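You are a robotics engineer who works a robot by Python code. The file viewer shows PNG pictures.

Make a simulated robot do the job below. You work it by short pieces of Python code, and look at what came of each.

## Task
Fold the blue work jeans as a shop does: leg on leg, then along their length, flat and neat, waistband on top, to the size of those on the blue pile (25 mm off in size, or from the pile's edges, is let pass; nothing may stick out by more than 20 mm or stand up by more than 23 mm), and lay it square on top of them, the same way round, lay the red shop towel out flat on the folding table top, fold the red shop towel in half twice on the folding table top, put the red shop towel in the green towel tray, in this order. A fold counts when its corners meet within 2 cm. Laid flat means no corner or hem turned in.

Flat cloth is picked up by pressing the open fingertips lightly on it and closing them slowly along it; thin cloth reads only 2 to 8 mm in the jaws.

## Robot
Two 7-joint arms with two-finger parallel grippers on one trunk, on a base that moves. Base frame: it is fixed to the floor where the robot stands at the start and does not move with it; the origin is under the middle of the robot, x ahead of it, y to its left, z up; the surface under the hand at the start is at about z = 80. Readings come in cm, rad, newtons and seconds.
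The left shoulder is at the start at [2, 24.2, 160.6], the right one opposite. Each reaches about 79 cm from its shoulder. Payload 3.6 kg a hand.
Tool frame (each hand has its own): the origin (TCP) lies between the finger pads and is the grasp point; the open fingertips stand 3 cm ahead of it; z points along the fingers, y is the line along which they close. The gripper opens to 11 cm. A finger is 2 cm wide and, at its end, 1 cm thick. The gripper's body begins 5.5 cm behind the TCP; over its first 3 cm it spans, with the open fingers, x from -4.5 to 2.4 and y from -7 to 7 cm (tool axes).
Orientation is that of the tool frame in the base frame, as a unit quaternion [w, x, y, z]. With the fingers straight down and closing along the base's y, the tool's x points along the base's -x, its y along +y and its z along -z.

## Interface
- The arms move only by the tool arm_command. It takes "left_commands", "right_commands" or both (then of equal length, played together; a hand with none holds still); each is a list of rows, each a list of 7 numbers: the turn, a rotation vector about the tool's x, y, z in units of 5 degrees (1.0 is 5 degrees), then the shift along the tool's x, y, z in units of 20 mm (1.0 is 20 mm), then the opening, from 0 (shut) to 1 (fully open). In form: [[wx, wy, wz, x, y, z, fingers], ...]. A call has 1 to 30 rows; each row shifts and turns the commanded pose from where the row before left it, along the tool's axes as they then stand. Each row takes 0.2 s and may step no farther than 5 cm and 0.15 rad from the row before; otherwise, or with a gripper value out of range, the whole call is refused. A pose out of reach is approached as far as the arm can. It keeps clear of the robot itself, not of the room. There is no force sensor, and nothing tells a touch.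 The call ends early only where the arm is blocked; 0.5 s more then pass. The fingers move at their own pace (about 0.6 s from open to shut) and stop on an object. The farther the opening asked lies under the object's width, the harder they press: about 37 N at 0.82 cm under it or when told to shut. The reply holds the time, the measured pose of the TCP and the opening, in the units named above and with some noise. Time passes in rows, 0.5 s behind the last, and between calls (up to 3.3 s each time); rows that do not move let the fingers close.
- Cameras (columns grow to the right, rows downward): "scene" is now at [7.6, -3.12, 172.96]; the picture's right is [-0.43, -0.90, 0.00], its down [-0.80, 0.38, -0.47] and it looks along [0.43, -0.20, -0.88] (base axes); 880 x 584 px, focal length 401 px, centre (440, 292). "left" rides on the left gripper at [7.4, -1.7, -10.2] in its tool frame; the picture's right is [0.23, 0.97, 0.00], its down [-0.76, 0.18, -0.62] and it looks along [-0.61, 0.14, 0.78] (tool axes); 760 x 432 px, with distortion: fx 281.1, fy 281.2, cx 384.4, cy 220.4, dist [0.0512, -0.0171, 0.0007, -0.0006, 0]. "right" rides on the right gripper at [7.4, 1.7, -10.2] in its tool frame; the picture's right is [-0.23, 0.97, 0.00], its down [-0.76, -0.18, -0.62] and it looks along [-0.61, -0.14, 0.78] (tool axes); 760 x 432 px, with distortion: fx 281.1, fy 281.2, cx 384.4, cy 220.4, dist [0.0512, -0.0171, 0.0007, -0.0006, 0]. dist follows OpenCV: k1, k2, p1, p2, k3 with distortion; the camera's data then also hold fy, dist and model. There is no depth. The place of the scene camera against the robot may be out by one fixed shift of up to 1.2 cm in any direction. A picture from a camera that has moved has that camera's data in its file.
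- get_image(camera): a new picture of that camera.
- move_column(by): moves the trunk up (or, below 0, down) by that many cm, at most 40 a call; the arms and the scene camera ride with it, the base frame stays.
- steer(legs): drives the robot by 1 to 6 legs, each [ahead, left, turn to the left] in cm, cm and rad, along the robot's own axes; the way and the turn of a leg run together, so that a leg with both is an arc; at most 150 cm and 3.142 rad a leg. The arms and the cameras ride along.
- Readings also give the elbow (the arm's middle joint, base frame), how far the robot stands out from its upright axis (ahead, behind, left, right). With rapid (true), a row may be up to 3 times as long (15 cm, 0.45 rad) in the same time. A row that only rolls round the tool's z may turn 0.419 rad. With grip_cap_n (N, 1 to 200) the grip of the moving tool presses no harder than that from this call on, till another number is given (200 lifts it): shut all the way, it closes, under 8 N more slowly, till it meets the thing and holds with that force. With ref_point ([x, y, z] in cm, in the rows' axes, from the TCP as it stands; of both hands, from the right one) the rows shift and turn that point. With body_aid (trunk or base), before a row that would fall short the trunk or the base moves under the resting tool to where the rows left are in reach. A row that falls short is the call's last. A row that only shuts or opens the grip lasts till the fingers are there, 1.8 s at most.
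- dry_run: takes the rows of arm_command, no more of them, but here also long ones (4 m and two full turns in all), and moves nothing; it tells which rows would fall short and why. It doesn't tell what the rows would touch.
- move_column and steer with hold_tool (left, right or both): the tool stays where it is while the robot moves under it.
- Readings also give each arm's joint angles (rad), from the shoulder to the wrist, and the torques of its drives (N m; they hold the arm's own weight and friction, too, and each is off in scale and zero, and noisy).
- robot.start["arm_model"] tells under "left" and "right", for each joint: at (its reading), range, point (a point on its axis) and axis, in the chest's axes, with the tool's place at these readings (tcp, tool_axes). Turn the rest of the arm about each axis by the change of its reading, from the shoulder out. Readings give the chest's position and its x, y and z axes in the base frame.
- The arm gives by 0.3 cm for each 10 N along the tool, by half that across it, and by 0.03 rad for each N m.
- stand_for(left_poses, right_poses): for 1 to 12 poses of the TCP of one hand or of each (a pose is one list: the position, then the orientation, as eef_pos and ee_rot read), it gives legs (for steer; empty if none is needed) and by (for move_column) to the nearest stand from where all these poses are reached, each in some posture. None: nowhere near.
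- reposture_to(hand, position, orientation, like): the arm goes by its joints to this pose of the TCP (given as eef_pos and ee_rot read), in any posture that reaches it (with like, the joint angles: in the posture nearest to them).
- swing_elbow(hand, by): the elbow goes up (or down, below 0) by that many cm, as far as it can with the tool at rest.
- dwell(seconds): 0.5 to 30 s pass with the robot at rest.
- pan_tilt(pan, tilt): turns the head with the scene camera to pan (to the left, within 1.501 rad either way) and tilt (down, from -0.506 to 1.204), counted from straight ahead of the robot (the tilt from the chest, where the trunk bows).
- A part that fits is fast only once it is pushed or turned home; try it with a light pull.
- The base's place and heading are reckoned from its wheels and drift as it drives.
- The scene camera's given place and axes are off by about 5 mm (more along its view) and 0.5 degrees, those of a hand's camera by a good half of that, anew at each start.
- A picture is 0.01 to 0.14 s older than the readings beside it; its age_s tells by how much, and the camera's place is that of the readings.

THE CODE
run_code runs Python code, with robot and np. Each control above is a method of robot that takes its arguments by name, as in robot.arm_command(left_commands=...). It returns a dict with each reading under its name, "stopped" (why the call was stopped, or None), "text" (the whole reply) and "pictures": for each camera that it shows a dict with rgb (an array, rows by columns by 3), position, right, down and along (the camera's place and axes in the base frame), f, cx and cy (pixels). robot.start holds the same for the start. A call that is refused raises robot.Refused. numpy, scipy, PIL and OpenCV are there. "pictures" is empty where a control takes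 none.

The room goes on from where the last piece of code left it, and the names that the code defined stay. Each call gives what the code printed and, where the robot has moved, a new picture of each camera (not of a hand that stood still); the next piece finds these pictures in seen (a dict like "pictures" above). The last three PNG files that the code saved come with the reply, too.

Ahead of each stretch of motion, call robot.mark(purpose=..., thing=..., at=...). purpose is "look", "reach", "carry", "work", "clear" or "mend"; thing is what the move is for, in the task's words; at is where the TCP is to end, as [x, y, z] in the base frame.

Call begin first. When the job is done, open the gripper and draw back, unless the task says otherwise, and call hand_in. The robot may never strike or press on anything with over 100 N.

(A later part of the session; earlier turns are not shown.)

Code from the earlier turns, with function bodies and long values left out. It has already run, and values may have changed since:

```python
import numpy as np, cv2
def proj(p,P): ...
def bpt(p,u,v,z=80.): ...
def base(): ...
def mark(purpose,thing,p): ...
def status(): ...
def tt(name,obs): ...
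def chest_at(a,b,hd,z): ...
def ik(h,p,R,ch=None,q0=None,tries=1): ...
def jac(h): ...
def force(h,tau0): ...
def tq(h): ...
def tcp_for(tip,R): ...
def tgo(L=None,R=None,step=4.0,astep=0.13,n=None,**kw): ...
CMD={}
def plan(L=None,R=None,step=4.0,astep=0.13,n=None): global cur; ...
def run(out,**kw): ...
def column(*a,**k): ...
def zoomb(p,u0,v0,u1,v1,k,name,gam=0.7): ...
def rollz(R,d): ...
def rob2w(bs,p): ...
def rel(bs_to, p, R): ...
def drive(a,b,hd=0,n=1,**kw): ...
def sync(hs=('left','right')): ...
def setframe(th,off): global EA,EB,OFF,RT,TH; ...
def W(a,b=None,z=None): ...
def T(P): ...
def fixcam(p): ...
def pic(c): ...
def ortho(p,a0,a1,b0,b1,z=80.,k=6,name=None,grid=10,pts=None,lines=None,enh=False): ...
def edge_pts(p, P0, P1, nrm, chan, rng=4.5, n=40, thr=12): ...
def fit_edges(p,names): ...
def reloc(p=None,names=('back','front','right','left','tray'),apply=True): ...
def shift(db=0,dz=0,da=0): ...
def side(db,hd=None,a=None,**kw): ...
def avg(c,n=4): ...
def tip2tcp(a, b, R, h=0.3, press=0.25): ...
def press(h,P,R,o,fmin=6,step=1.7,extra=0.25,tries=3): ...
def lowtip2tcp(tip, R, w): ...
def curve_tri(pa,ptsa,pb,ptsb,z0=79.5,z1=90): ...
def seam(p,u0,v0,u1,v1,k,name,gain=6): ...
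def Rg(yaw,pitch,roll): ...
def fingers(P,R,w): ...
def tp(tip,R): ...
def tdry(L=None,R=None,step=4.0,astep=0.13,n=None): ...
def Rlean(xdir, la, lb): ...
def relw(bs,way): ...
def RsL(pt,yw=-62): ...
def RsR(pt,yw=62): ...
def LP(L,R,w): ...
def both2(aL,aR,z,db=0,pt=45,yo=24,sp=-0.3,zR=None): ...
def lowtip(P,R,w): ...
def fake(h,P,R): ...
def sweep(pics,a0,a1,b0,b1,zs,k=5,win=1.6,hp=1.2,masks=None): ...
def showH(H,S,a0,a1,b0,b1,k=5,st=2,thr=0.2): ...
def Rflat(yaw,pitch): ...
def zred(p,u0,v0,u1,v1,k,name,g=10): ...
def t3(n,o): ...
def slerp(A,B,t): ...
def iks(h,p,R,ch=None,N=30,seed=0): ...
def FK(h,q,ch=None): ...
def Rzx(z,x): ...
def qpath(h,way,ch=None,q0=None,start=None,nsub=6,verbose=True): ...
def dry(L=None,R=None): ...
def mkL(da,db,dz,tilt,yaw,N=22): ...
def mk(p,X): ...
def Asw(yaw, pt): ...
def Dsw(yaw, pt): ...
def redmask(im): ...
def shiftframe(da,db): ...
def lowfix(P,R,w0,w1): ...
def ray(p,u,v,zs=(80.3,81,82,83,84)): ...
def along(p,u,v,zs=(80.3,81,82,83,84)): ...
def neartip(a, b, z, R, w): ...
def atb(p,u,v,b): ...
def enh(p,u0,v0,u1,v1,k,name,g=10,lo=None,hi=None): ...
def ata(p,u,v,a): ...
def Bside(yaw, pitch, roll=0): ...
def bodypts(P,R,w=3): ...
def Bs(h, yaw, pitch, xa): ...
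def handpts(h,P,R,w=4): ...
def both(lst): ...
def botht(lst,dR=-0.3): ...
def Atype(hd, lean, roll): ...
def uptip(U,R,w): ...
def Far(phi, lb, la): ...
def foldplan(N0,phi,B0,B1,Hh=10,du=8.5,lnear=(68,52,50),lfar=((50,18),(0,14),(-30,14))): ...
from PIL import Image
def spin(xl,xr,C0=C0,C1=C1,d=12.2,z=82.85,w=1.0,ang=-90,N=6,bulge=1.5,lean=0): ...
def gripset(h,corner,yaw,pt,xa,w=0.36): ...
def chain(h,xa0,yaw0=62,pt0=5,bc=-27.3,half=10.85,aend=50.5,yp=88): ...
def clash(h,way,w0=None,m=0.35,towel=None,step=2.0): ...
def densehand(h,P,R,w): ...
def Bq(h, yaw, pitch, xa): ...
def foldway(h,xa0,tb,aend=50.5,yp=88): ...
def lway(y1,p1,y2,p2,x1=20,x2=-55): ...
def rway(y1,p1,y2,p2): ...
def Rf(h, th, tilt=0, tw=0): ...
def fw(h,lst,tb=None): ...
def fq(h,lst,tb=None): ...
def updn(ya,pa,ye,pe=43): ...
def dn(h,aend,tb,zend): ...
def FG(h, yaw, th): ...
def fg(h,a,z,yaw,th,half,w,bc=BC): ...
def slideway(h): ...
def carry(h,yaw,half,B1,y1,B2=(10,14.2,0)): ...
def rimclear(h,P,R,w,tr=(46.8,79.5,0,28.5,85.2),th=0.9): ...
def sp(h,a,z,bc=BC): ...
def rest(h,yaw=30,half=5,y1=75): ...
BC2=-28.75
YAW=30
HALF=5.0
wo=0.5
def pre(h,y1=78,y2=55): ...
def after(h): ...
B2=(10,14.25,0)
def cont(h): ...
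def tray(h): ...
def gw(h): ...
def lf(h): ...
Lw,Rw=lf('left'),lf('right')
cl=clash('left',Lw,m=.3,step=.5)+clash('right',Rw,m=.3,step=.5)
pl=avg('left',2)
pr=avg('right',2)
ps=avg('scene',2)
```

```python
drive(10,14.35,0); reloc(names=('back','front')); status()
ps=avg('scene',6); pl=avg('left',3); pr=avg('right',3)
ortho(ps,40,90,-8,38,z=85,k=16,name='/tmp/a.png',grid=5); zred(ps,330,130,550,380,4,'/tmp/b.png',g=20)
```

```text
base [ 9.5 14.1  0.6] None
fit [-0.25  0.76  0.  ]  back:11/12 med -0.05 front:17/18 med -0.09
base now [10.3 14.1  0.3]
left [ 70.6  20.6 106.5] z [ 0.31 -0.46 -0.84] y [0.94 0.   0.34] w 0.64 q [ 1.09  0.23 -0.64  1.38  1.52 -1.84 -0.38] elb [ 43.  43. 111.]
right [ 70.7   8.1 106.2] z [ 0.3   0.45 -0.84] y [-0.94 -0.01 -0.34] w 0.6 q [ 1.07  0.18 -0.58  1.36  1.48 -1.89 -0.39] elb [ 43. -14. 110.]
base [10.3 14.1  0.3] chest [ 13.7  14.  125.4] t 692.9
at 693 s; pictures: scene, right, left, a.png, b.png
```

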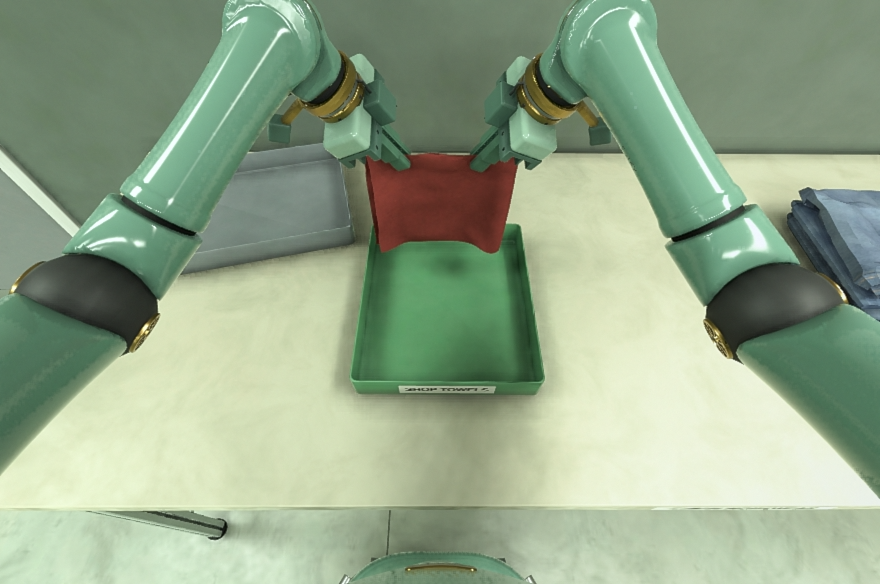

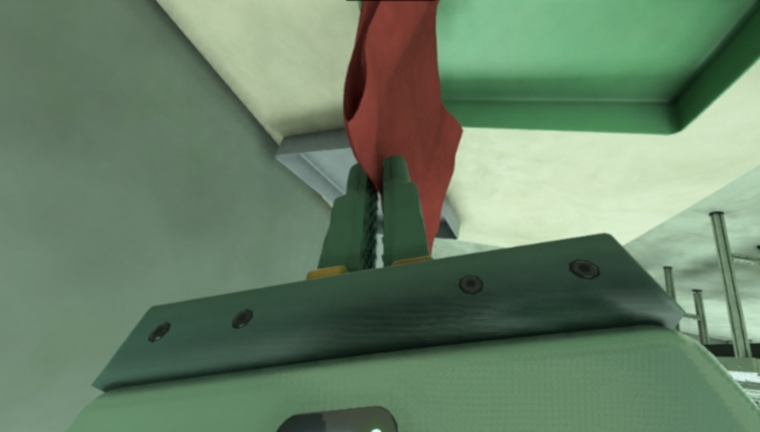

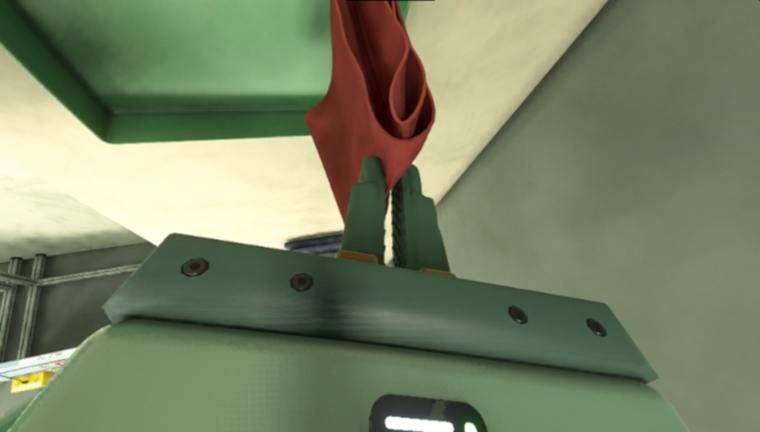

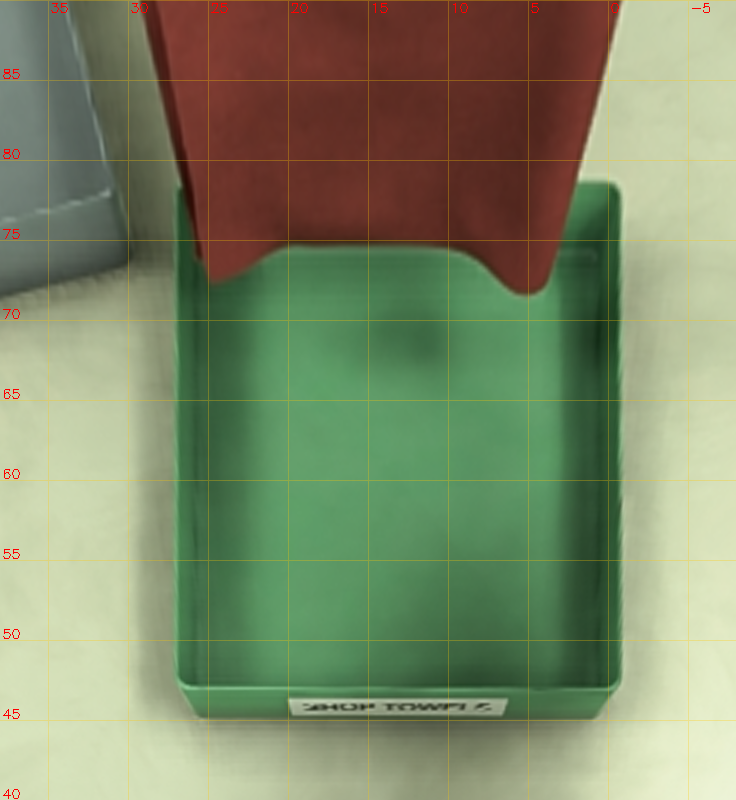

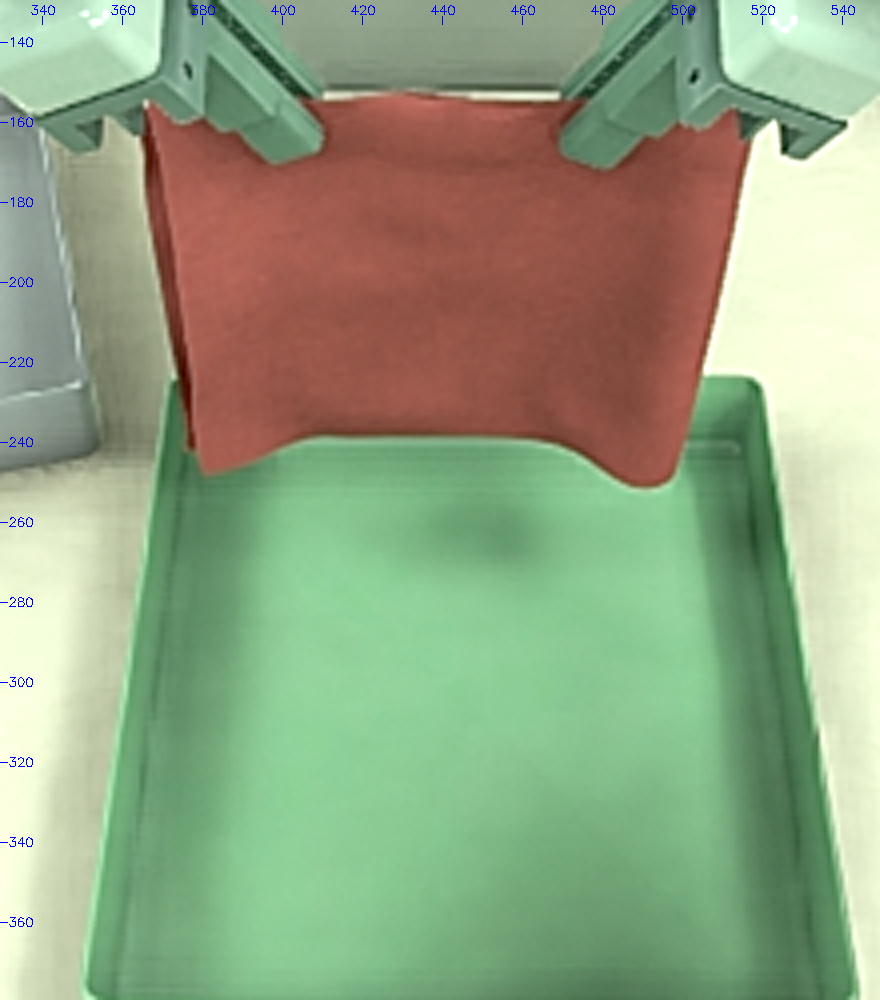

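```python
tt('left corner',[(ps,381,248),(pr,462.5,128)]); tt('right bulge',[(ps,492,251.5),(pl,305.5,118)])
tt('rim near-left',[(ps,351.5,379),(pr,678,132)]); tt('rim near-right',[(ps,544,380),(pl,107,144)])
print('far rim',bpt(ps,510,223.7,85),bpt(ps,373,224.5,85))
print([ (CMD[h][0]+3*CMD[h][1][:,2]).round(2) for h in ('left','right')])
TB=13.2; TR_=(46.9,78.8,-0.8,27.2,85.2)
def lay(h,a0=82,th0=55,yw=27):
    return [fg(h,a0-3,103.5,yw,th0+5,HALF,0,TB),fg(h,a0,101.5,yw,th0,HALF,0,TB),fg(h,a0,98,yw,th0,HALF,0,TB),fg(h,76,96,yw,th0,HALF,0,TB),fg(h,70,92,yw,th0+2,HALF,0,TB),fg(h,64,87,yw,60,HALF,0,TB),fg(h,60,83.6,yw,63,HALF,0,TB)]
for a0,th0 in ((82,60),(82,55),(81.5,50)):
    print(a0,th0,tdry(L=lay('left',a0,th0),R=lay('right',a0,th0),step=3)[:160])
for a,z,th in ((60,83.6,63),(58.5,82.3,64),(58.5,82.3,58),(59.5,82.3,60)):
    print(a,z,th,[rimclear(h,*fg(h,a,z,27,th,HALF,0,TB)[:2],1.9,TR_,.5) for h in ('left','right')])
```

```text
left corner [69.2 23.9 88. ] [(1.1, 1.8), (-2.1, 2.4)]
right bulge [69.3  5.4 87.3] [(-0.5, 0.9), (1.0, 1.2)]
rim near-left [47.3 26.7 84.7] [(0.6, 0.5), (-1.2, 0.8)]
rim near-right [47.5 -0.9 84.3] [(-0.1, 0.1), (0.2, 0.1)]
far rim [78.5  1.  85. ] [78.3 26.8 85. ]
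[array([ 71.53,  19.26, 104.02]), array([ 71.65,   9.45, 103.71])]
82 60 OK
82 55 OK
81.5 50 OK
60 83.6 63 [([3.5, 16.4, 17.6, 2.7], 82.3), ([3.5, 16.4, 2.7, 17.6], 82.3)]
58.5 82.3 64 [([1.7, 17.4, 17.6, 2.2], 81.0), ([1.7, 17.4, 2.2, 17.6], 81.0)]
58.5 82.3 58 [([0.9, 17.9, 17.6, 1.6], 80.9), ([0.9, 17.9, 1.6, 17.6], 80.9)]
59.5 82.3 60 [([2.0, 16.9, 17.6, 1.8], 80.9), ([2.0, 16.9, 1.8, 17.6], 80.9)]
at 695 s; pictures: scene
```

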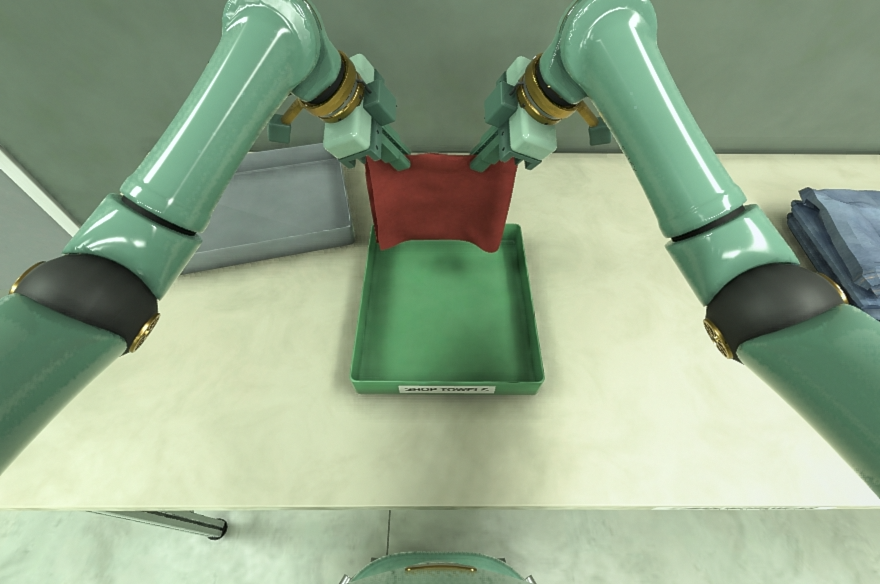

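```python
TB=13.0
def lay1(h): return [fg(h,79.5,103.7,28,63,HALF,0,TB),fg(h,82.2,101.6,29,60,HALF,0,TB),fg(h,82.2,98.6,29,60,HALF,0,TB),fg(h,76,96.3,29,58,HALF,0,TB),fg(h,70,92.3,29,58,HALF,0,TB),fg(h,66,88.8,29,58,HALF,0,TB)]
mark('carry','red shop towel',fg('right',59.5,82.3,28,61,HALF,0,TB)[0])
tgo(L=lay1('left'),R=lay1('right'),n=[3,2,3,4,4,3]); status()
ps=avg('scene',5); pl=avg('left',3); pr=avg('right',3)
zred(ps,330,190,560,410,4,'/tmp/b.png',g=20)
```

```text
left err [ 0.01 -0.03  0.09] 0.2 w 0.64 rows 19
right err [-0.09 -0.14  0.06] 0.2 w 0.6 rows 19
left [64.6 19.4 91.1] z [ 0.46 -0.48 -0.74] y [ 0.85 -0.    0.53] w 0.64 q [ 0.64  0.3  -0.7   1.61  1.02 -1.3  -0.66] elb [ 33.  45. 100.]
right [64.5  6.4 91.1] z [ 0.46  0.48 -0.74] y [-0.85 -0.   -0.53] w 0.6 q [ 0.58  0.31 -0.61  1.63  1.04 -1.34 -0.73] elb [ 32. -18. 100.]
base [10.2 14.1  0.3] chest [ 13.7  14.1 125.2] t 699.8
at 700 s; pictures: scene, right, left, b.png
```

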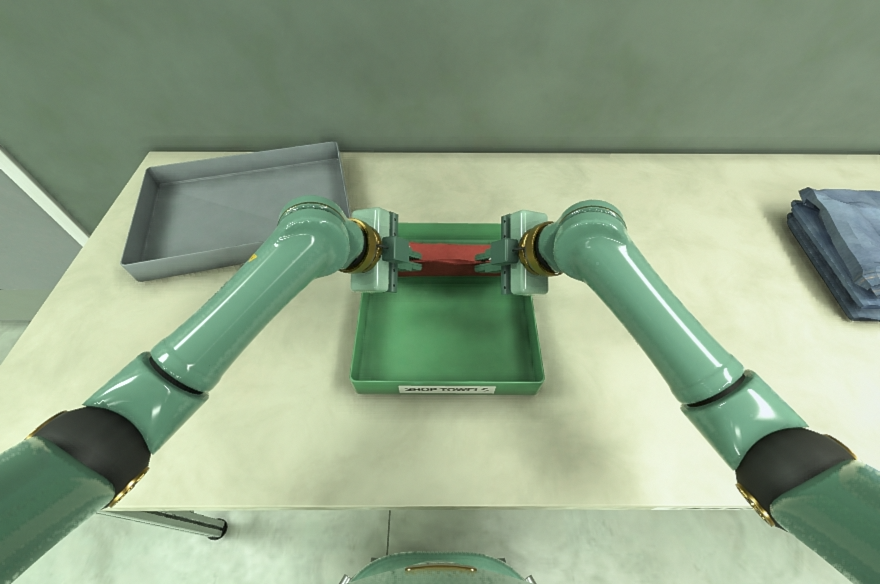

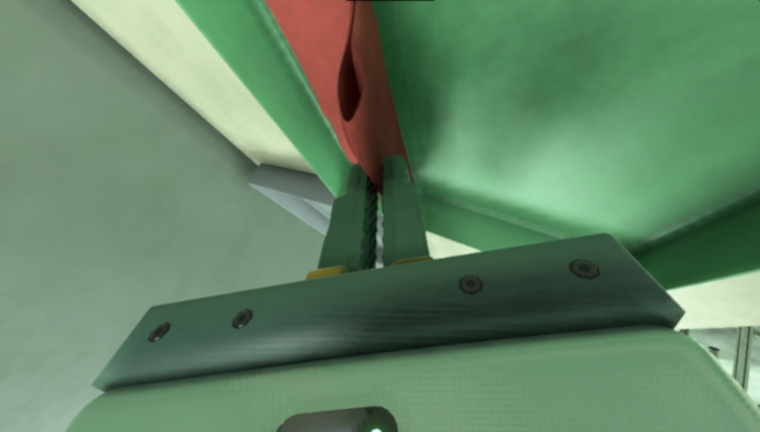

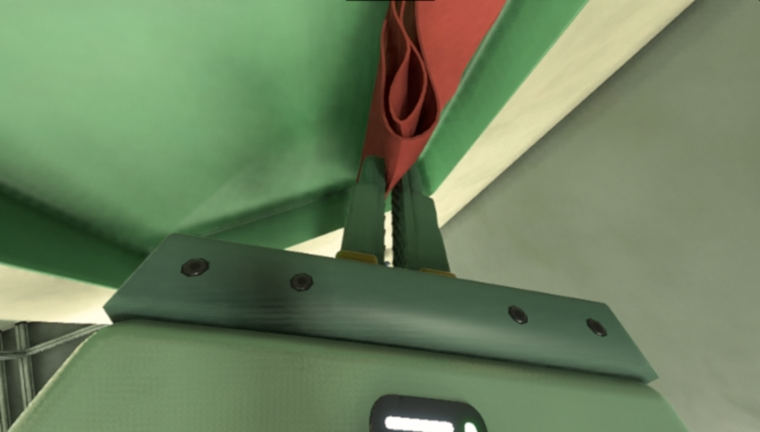

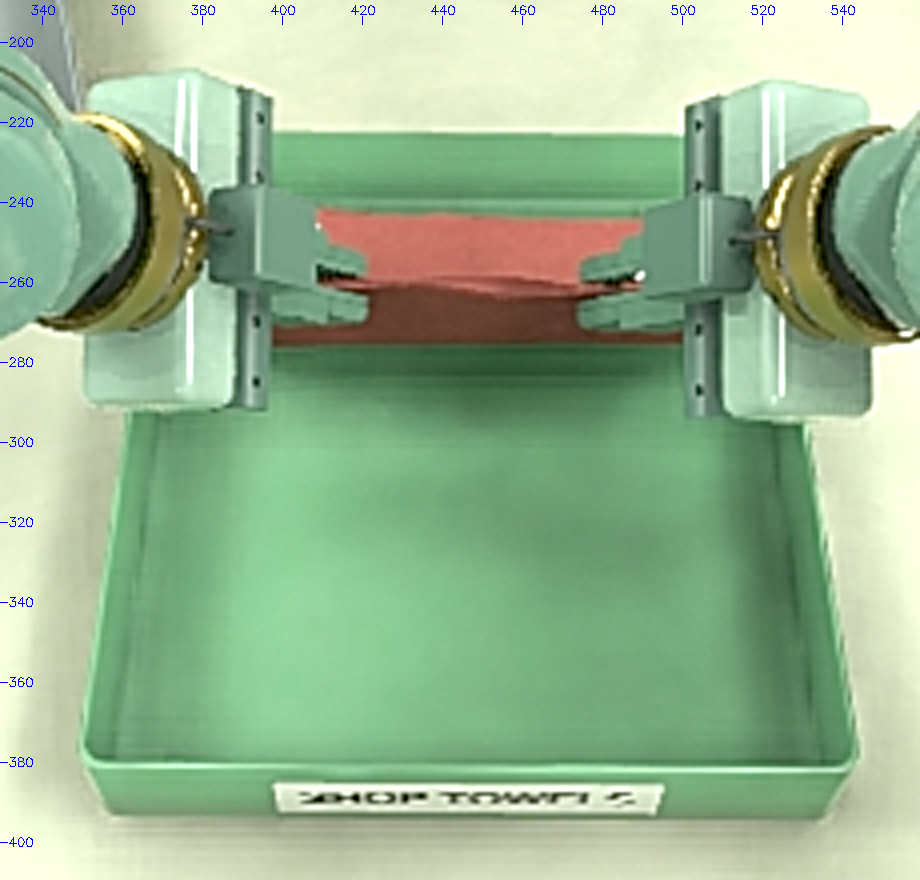

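```python
def lay2(h): return [fg(h,62.7,85.6,29,58,HALF,0,TB),fg(h,60.2,83.3,29,60,HALF,0,TB),fg(h,59.0,82.3,29,62,HALF,0,TB)]
for h in ('left','right'): print([rimclear(h,P,R,.7,TR_,.5) for P,R,_ in lay2(h)])
tgo(L=lay2('left'),R=lay2('right'),n=[3,3,2]); status()
ps=avg('scene',5); pl=avg('left',3); pr=avg('right',3)
zred(ps,330,190,560,410,4,'/tmp/b.png',g=20)
```

```text
[([6.2, 14.2, 17.4, 3.2], 84.5), ([3.1, 16.7, 17.4, 2.1], 82.2), ([1.9, 17.1, 17.4, 1.8], 81.2)]
[([6.2, 14.2, 2.9, 17.8], 84.5), ([3.1, 16.7, 1.8, 17.8], 82.2), ([1.9, 17.1, 1.4, 17.8], 81.2)]
left err [ 0.04 -0.05 -0.1 ] 0.2 w 0.64 rows 8
right err [-0.03 -0.03  0.04] 0.1 w 0.6 rows 8
left [57.8 19.4 84.5] z [ 0.41 -0.48 -0.77] y [ 0.88 -0.    0.47] w 0.64 q [ 0.44  0.35 -0.73  1.7   0.91 -1.21 -0.65] elb [28. 47. 98.]
right [57.7  6.5 84.7] z [ 0.41  0.48 -0.77] y [-0.88  0.   -0.47] w 0.6 q [ 0.38  0.35 -0.63  1.72  0.95 -1.26 -0.72] elb [ 26. -19.  97.]
base [10.2 14.1  0.3] chest [ 13.6  14.1 125.2] t 702.4
at 702 s; pictures: scene, right, left, b.png
```

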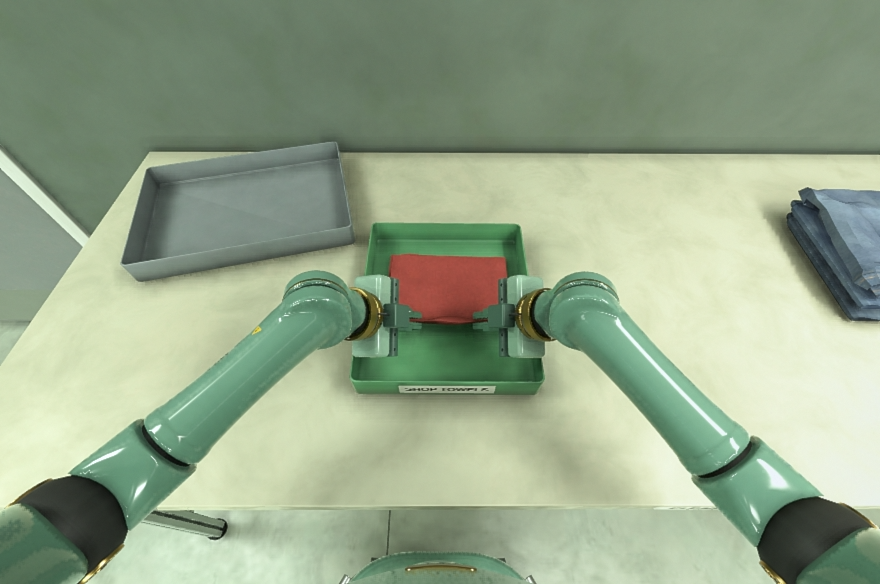

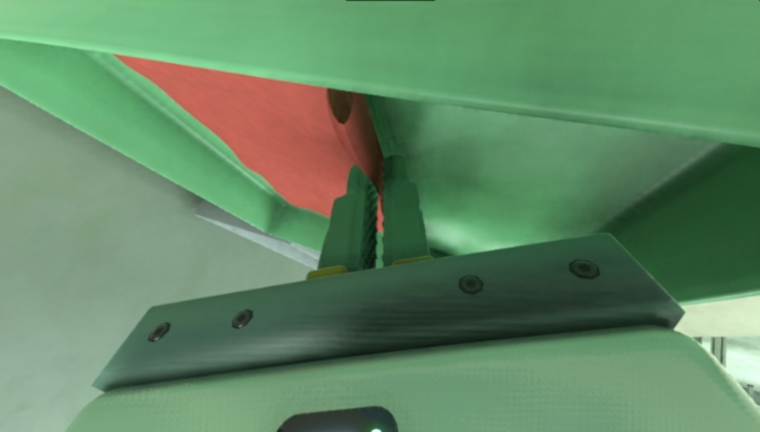

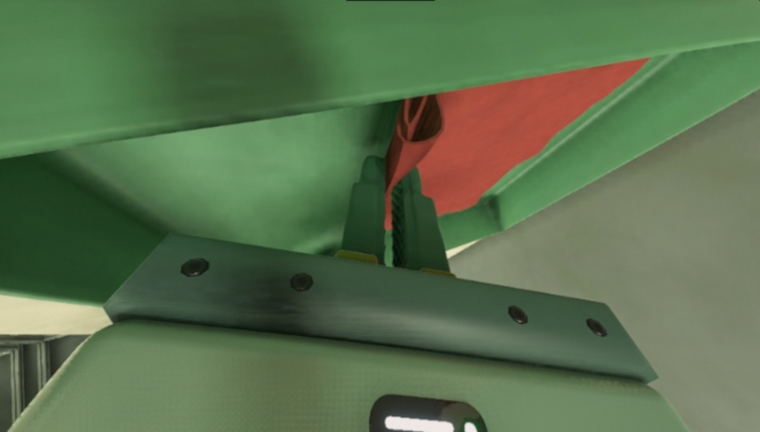

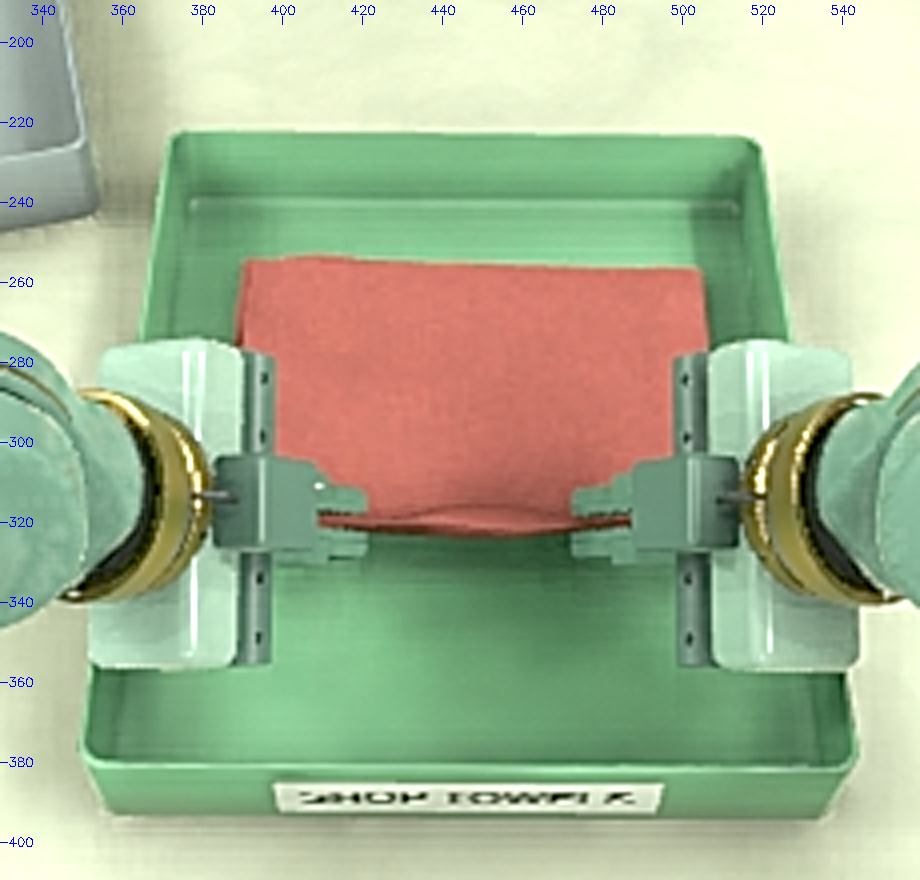

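```python
w1=2.3
def rl(h):
    s=1 if h=='left' else -1; P,R=CMD[h]; P=P+[-.2,0,-.15]; Q=lowfix(P,R,.62,w1); o=w1/11
    return [(Q,R,o),(Q,R,o),(Q+[-1.8,s*.6,1.9],R,o),(Q+[-3.2,s*1.6,5],R,.35),(Q+[-8,s*7,15],R,.7),(Q+[-11,s*11,19],R,.8)]
Lw,Rw=rl('left'),rl('right')
o=plan(Lw,Rw,1.0,.1,None)
for h in o: print(h,min(min(rimclear(h,P,R,11*w,TR_,.5)[0]) for P,R,w in o[h][1:]),min(rimclear(h,P,R,11*w,TR_,.5)[1] for P,R,w in o[h][2:]))
print(tdry(L=Lw,R=Rw,n=[2,1,3,2,4,2]))
mark('clear','red shop towel',Rw[-1][0])
tgo(L=Lw,R=Rw,n=[2,1,3,2,4,2]); status()
ps=avg('scene',8); pl=avg('left',4); pr=avg('right',4)
ortho(ps,44,84,-5,31,z=81,k=24,name='/tmp/c.png',grid=5,enh=True); zred(ps,370,235,530,350,7,'/tmp/b.png',g=10)
```

```text
left 1.9 81.1
right 1.6 81.1
OK
left err [ 0.05  0.24 -0.06] 0.3 w 8.76 rows 14
right err [ 0.31 -0.06  0.26] 0.3 w 8.81 rows 14
left [ 47.4  30.7 103.8] z [ 0.42 -0.48 -0.77] y [0.88 0.   0.47] w 8.76 q [ 0.42  0.88 -0.44  2.49  1.48 -1.64 -0.16] elb [ 24.  61. 106.]
right [ 47.6  -4.5 104.1] z [ 0.41  0.48 -0.78] y [-0.88 -0.   -0.47] w 8.81 q [ 0.34  0.89 -0.31  2.48  1.56 -1.68 -0.22] elb [ 23. -34. 106.]
base [10.3 14.1  0.3] chest [ 13.7  14.1 125.2] t 705.8
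at 706 s; pictures: scene, right, left, c.png, b.png
```

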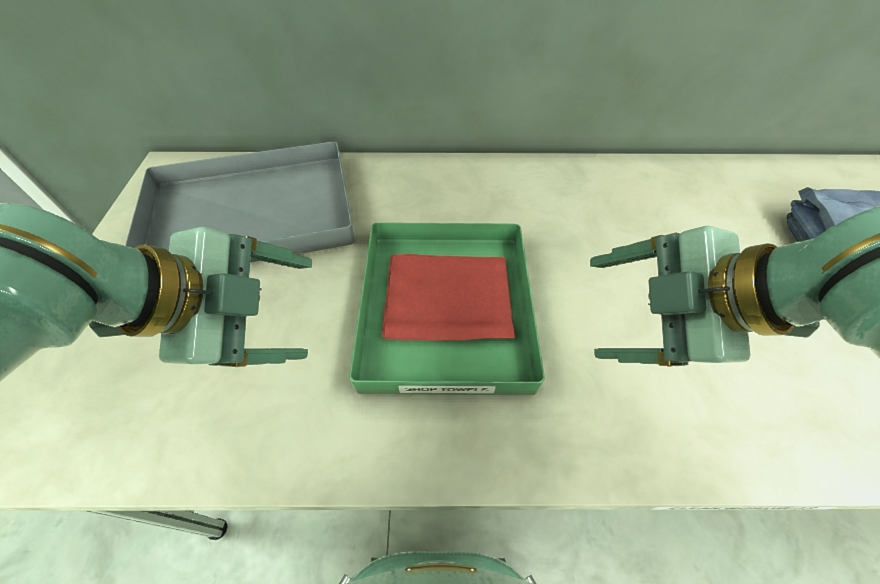

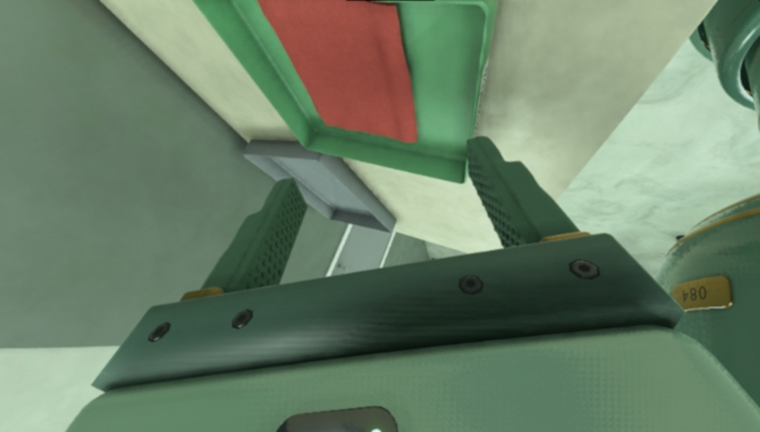

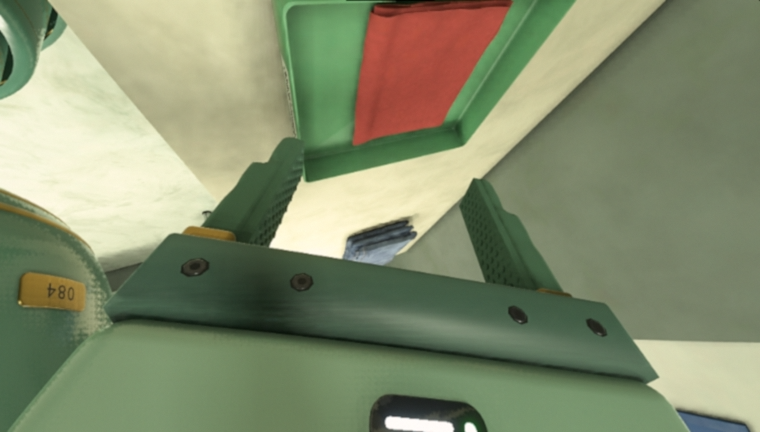

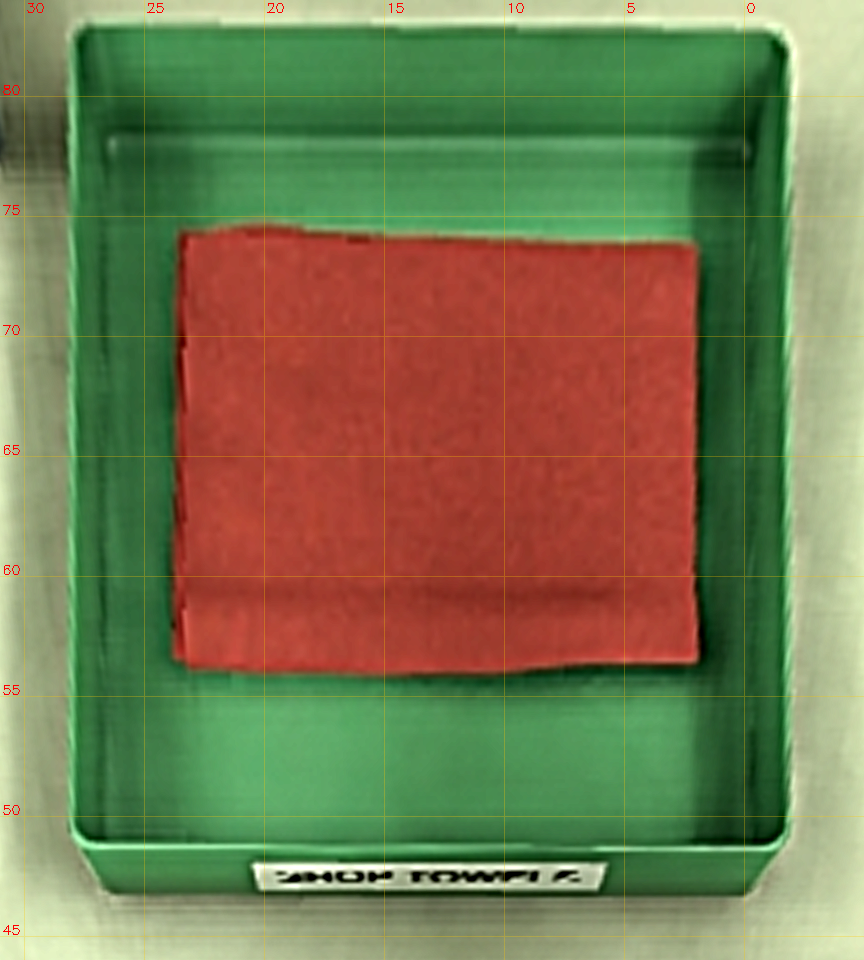

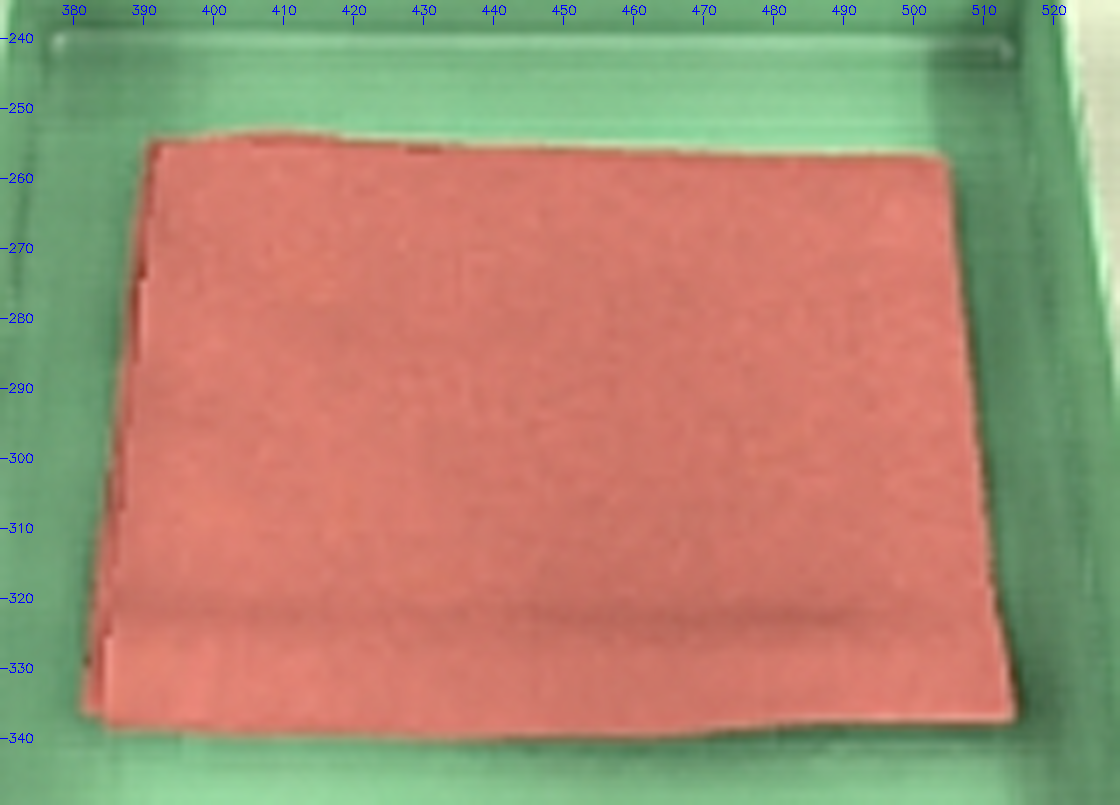

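```python
pl=avg('left',10); pr=avg('right',10); ps=avg('scene',8)
def zz(p,u0,v0,u1,v1,k,name):
    im=cv2.resize(p['rgb'][v0:v1,u0:u1],None,fx=k,fy=k,interpolation=cv2.INTER_CUBIC).astype(float)
    im=im+1.0*(im-cv2.GaussianBlur(im,(0,0),k*1.2)); Image.fromarray(np.clip(im*1.25,0,255).astype(np.uint8)).save(name)
zz(pl,350,0,530,155,7,'/tmp/a.png'); zz(pr,250,0,430,155,7,'/tmp/b.png'); zz(pl,330,205,430,275,10,'/tmp/c.png')
for P in ((74.2,23.5,81.2),(73.2,23.5,80.6),(72.2,23.5,80.6),(74,2,81.5)): print(P,proj(pl,W(np.array(P))).round(1),proj(pr,W(np.array(P))).round(1))
```

```text
(74.2, 23.5, 81.2) [509.3   3.1] [328.9 126.2]
(73.2, 23.5, 80.6) [500.1  -0. ] [334.8 124.5]
(72.2, 23.5, 80.6) [493.3   0.4] [339.5 125.5]
(74, 2, 81.5) [438.9 128.3] [257.9   1.3]
at 706 s; pictures: a.png, b.png, c.png
```

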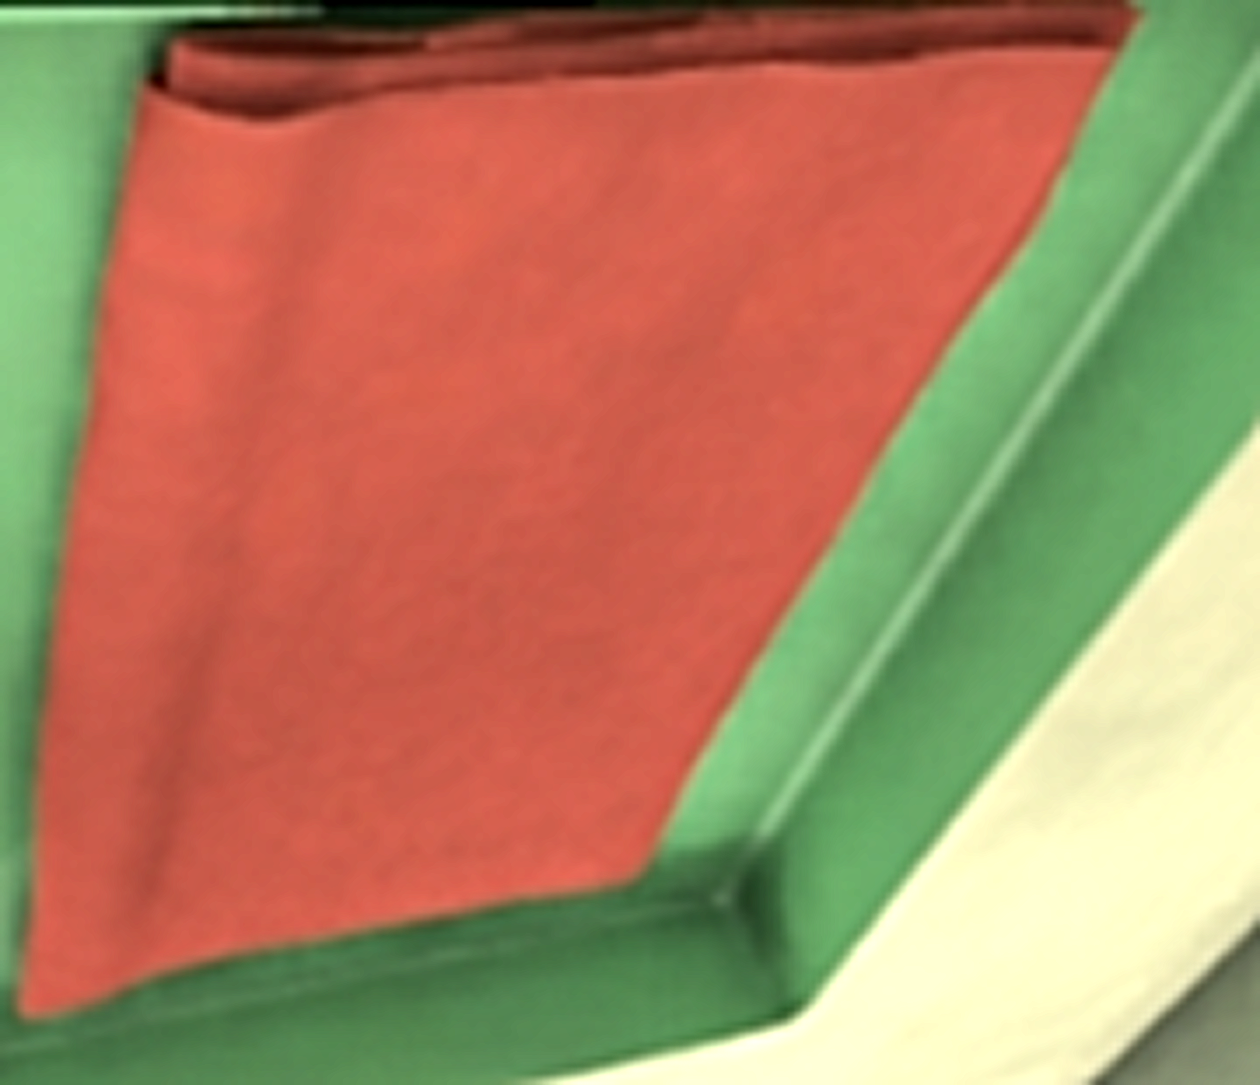

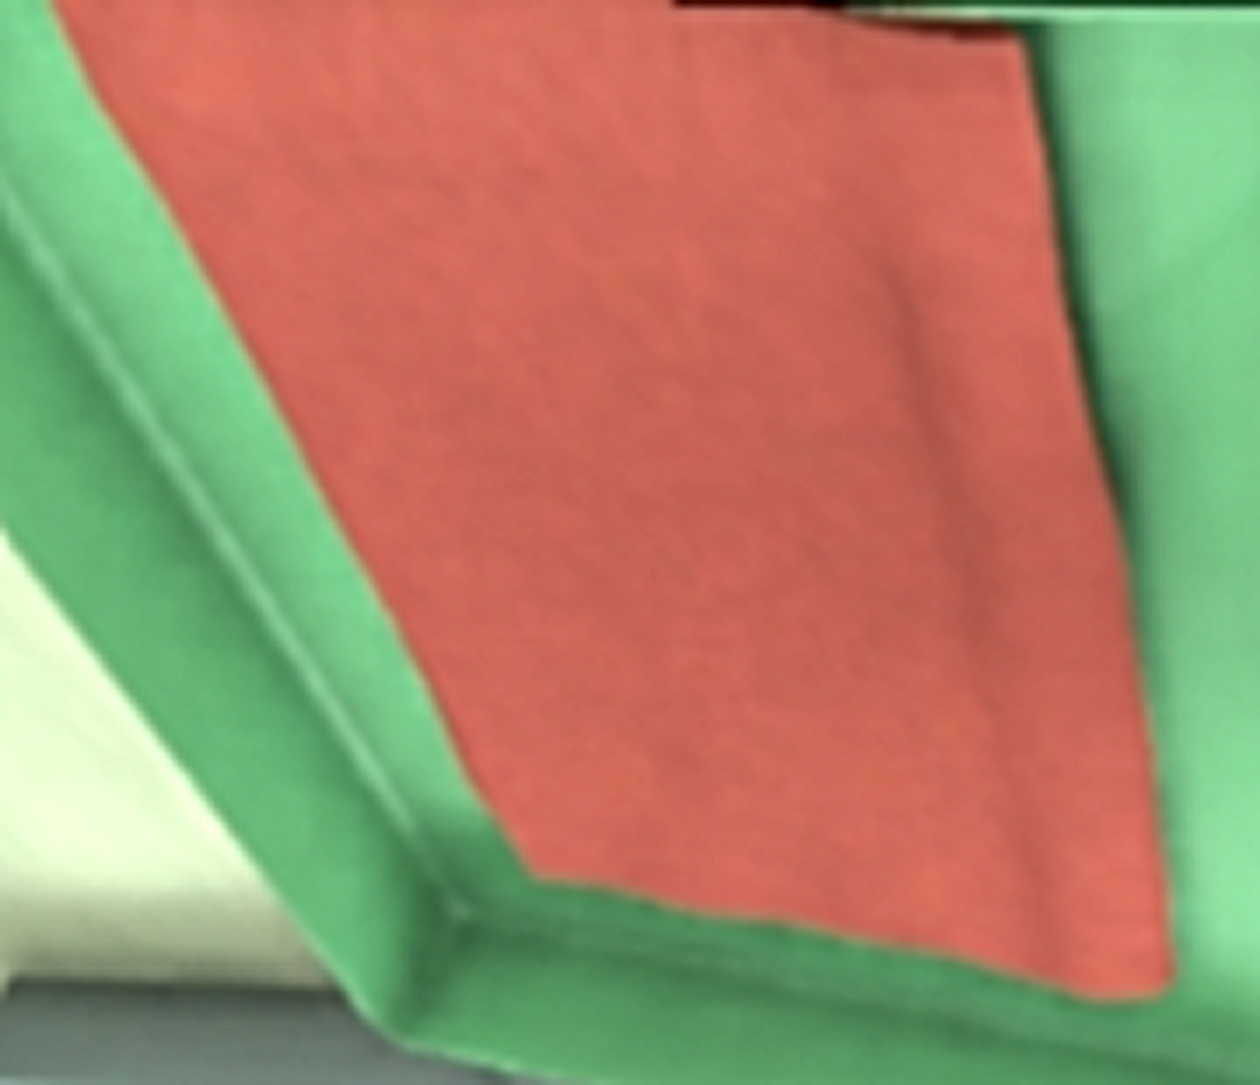

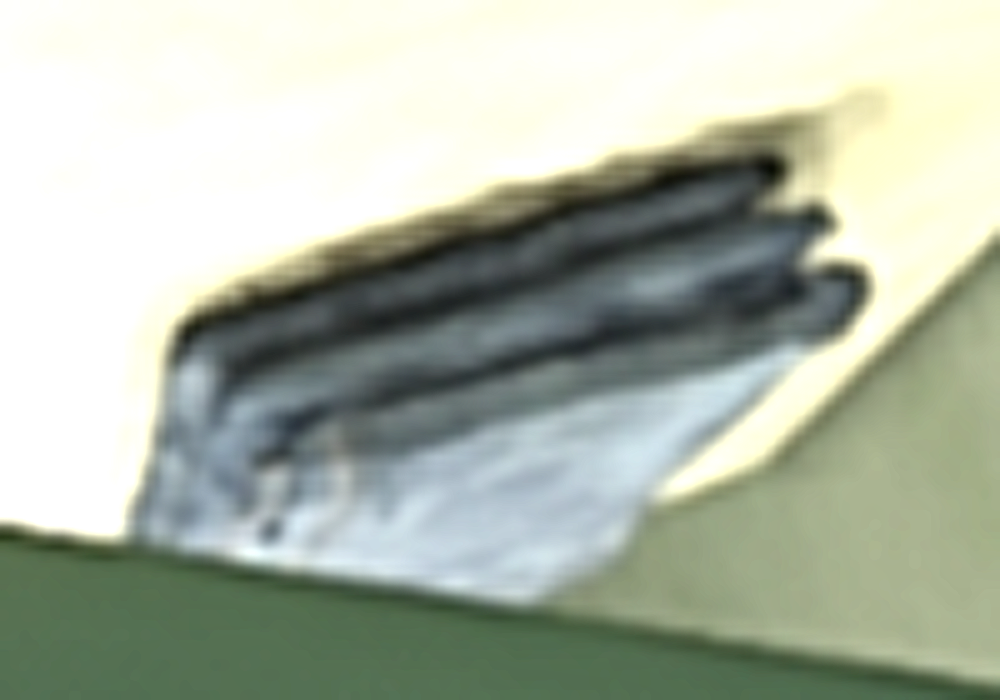

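Request:
hand_in()

```text
Handed in.
```

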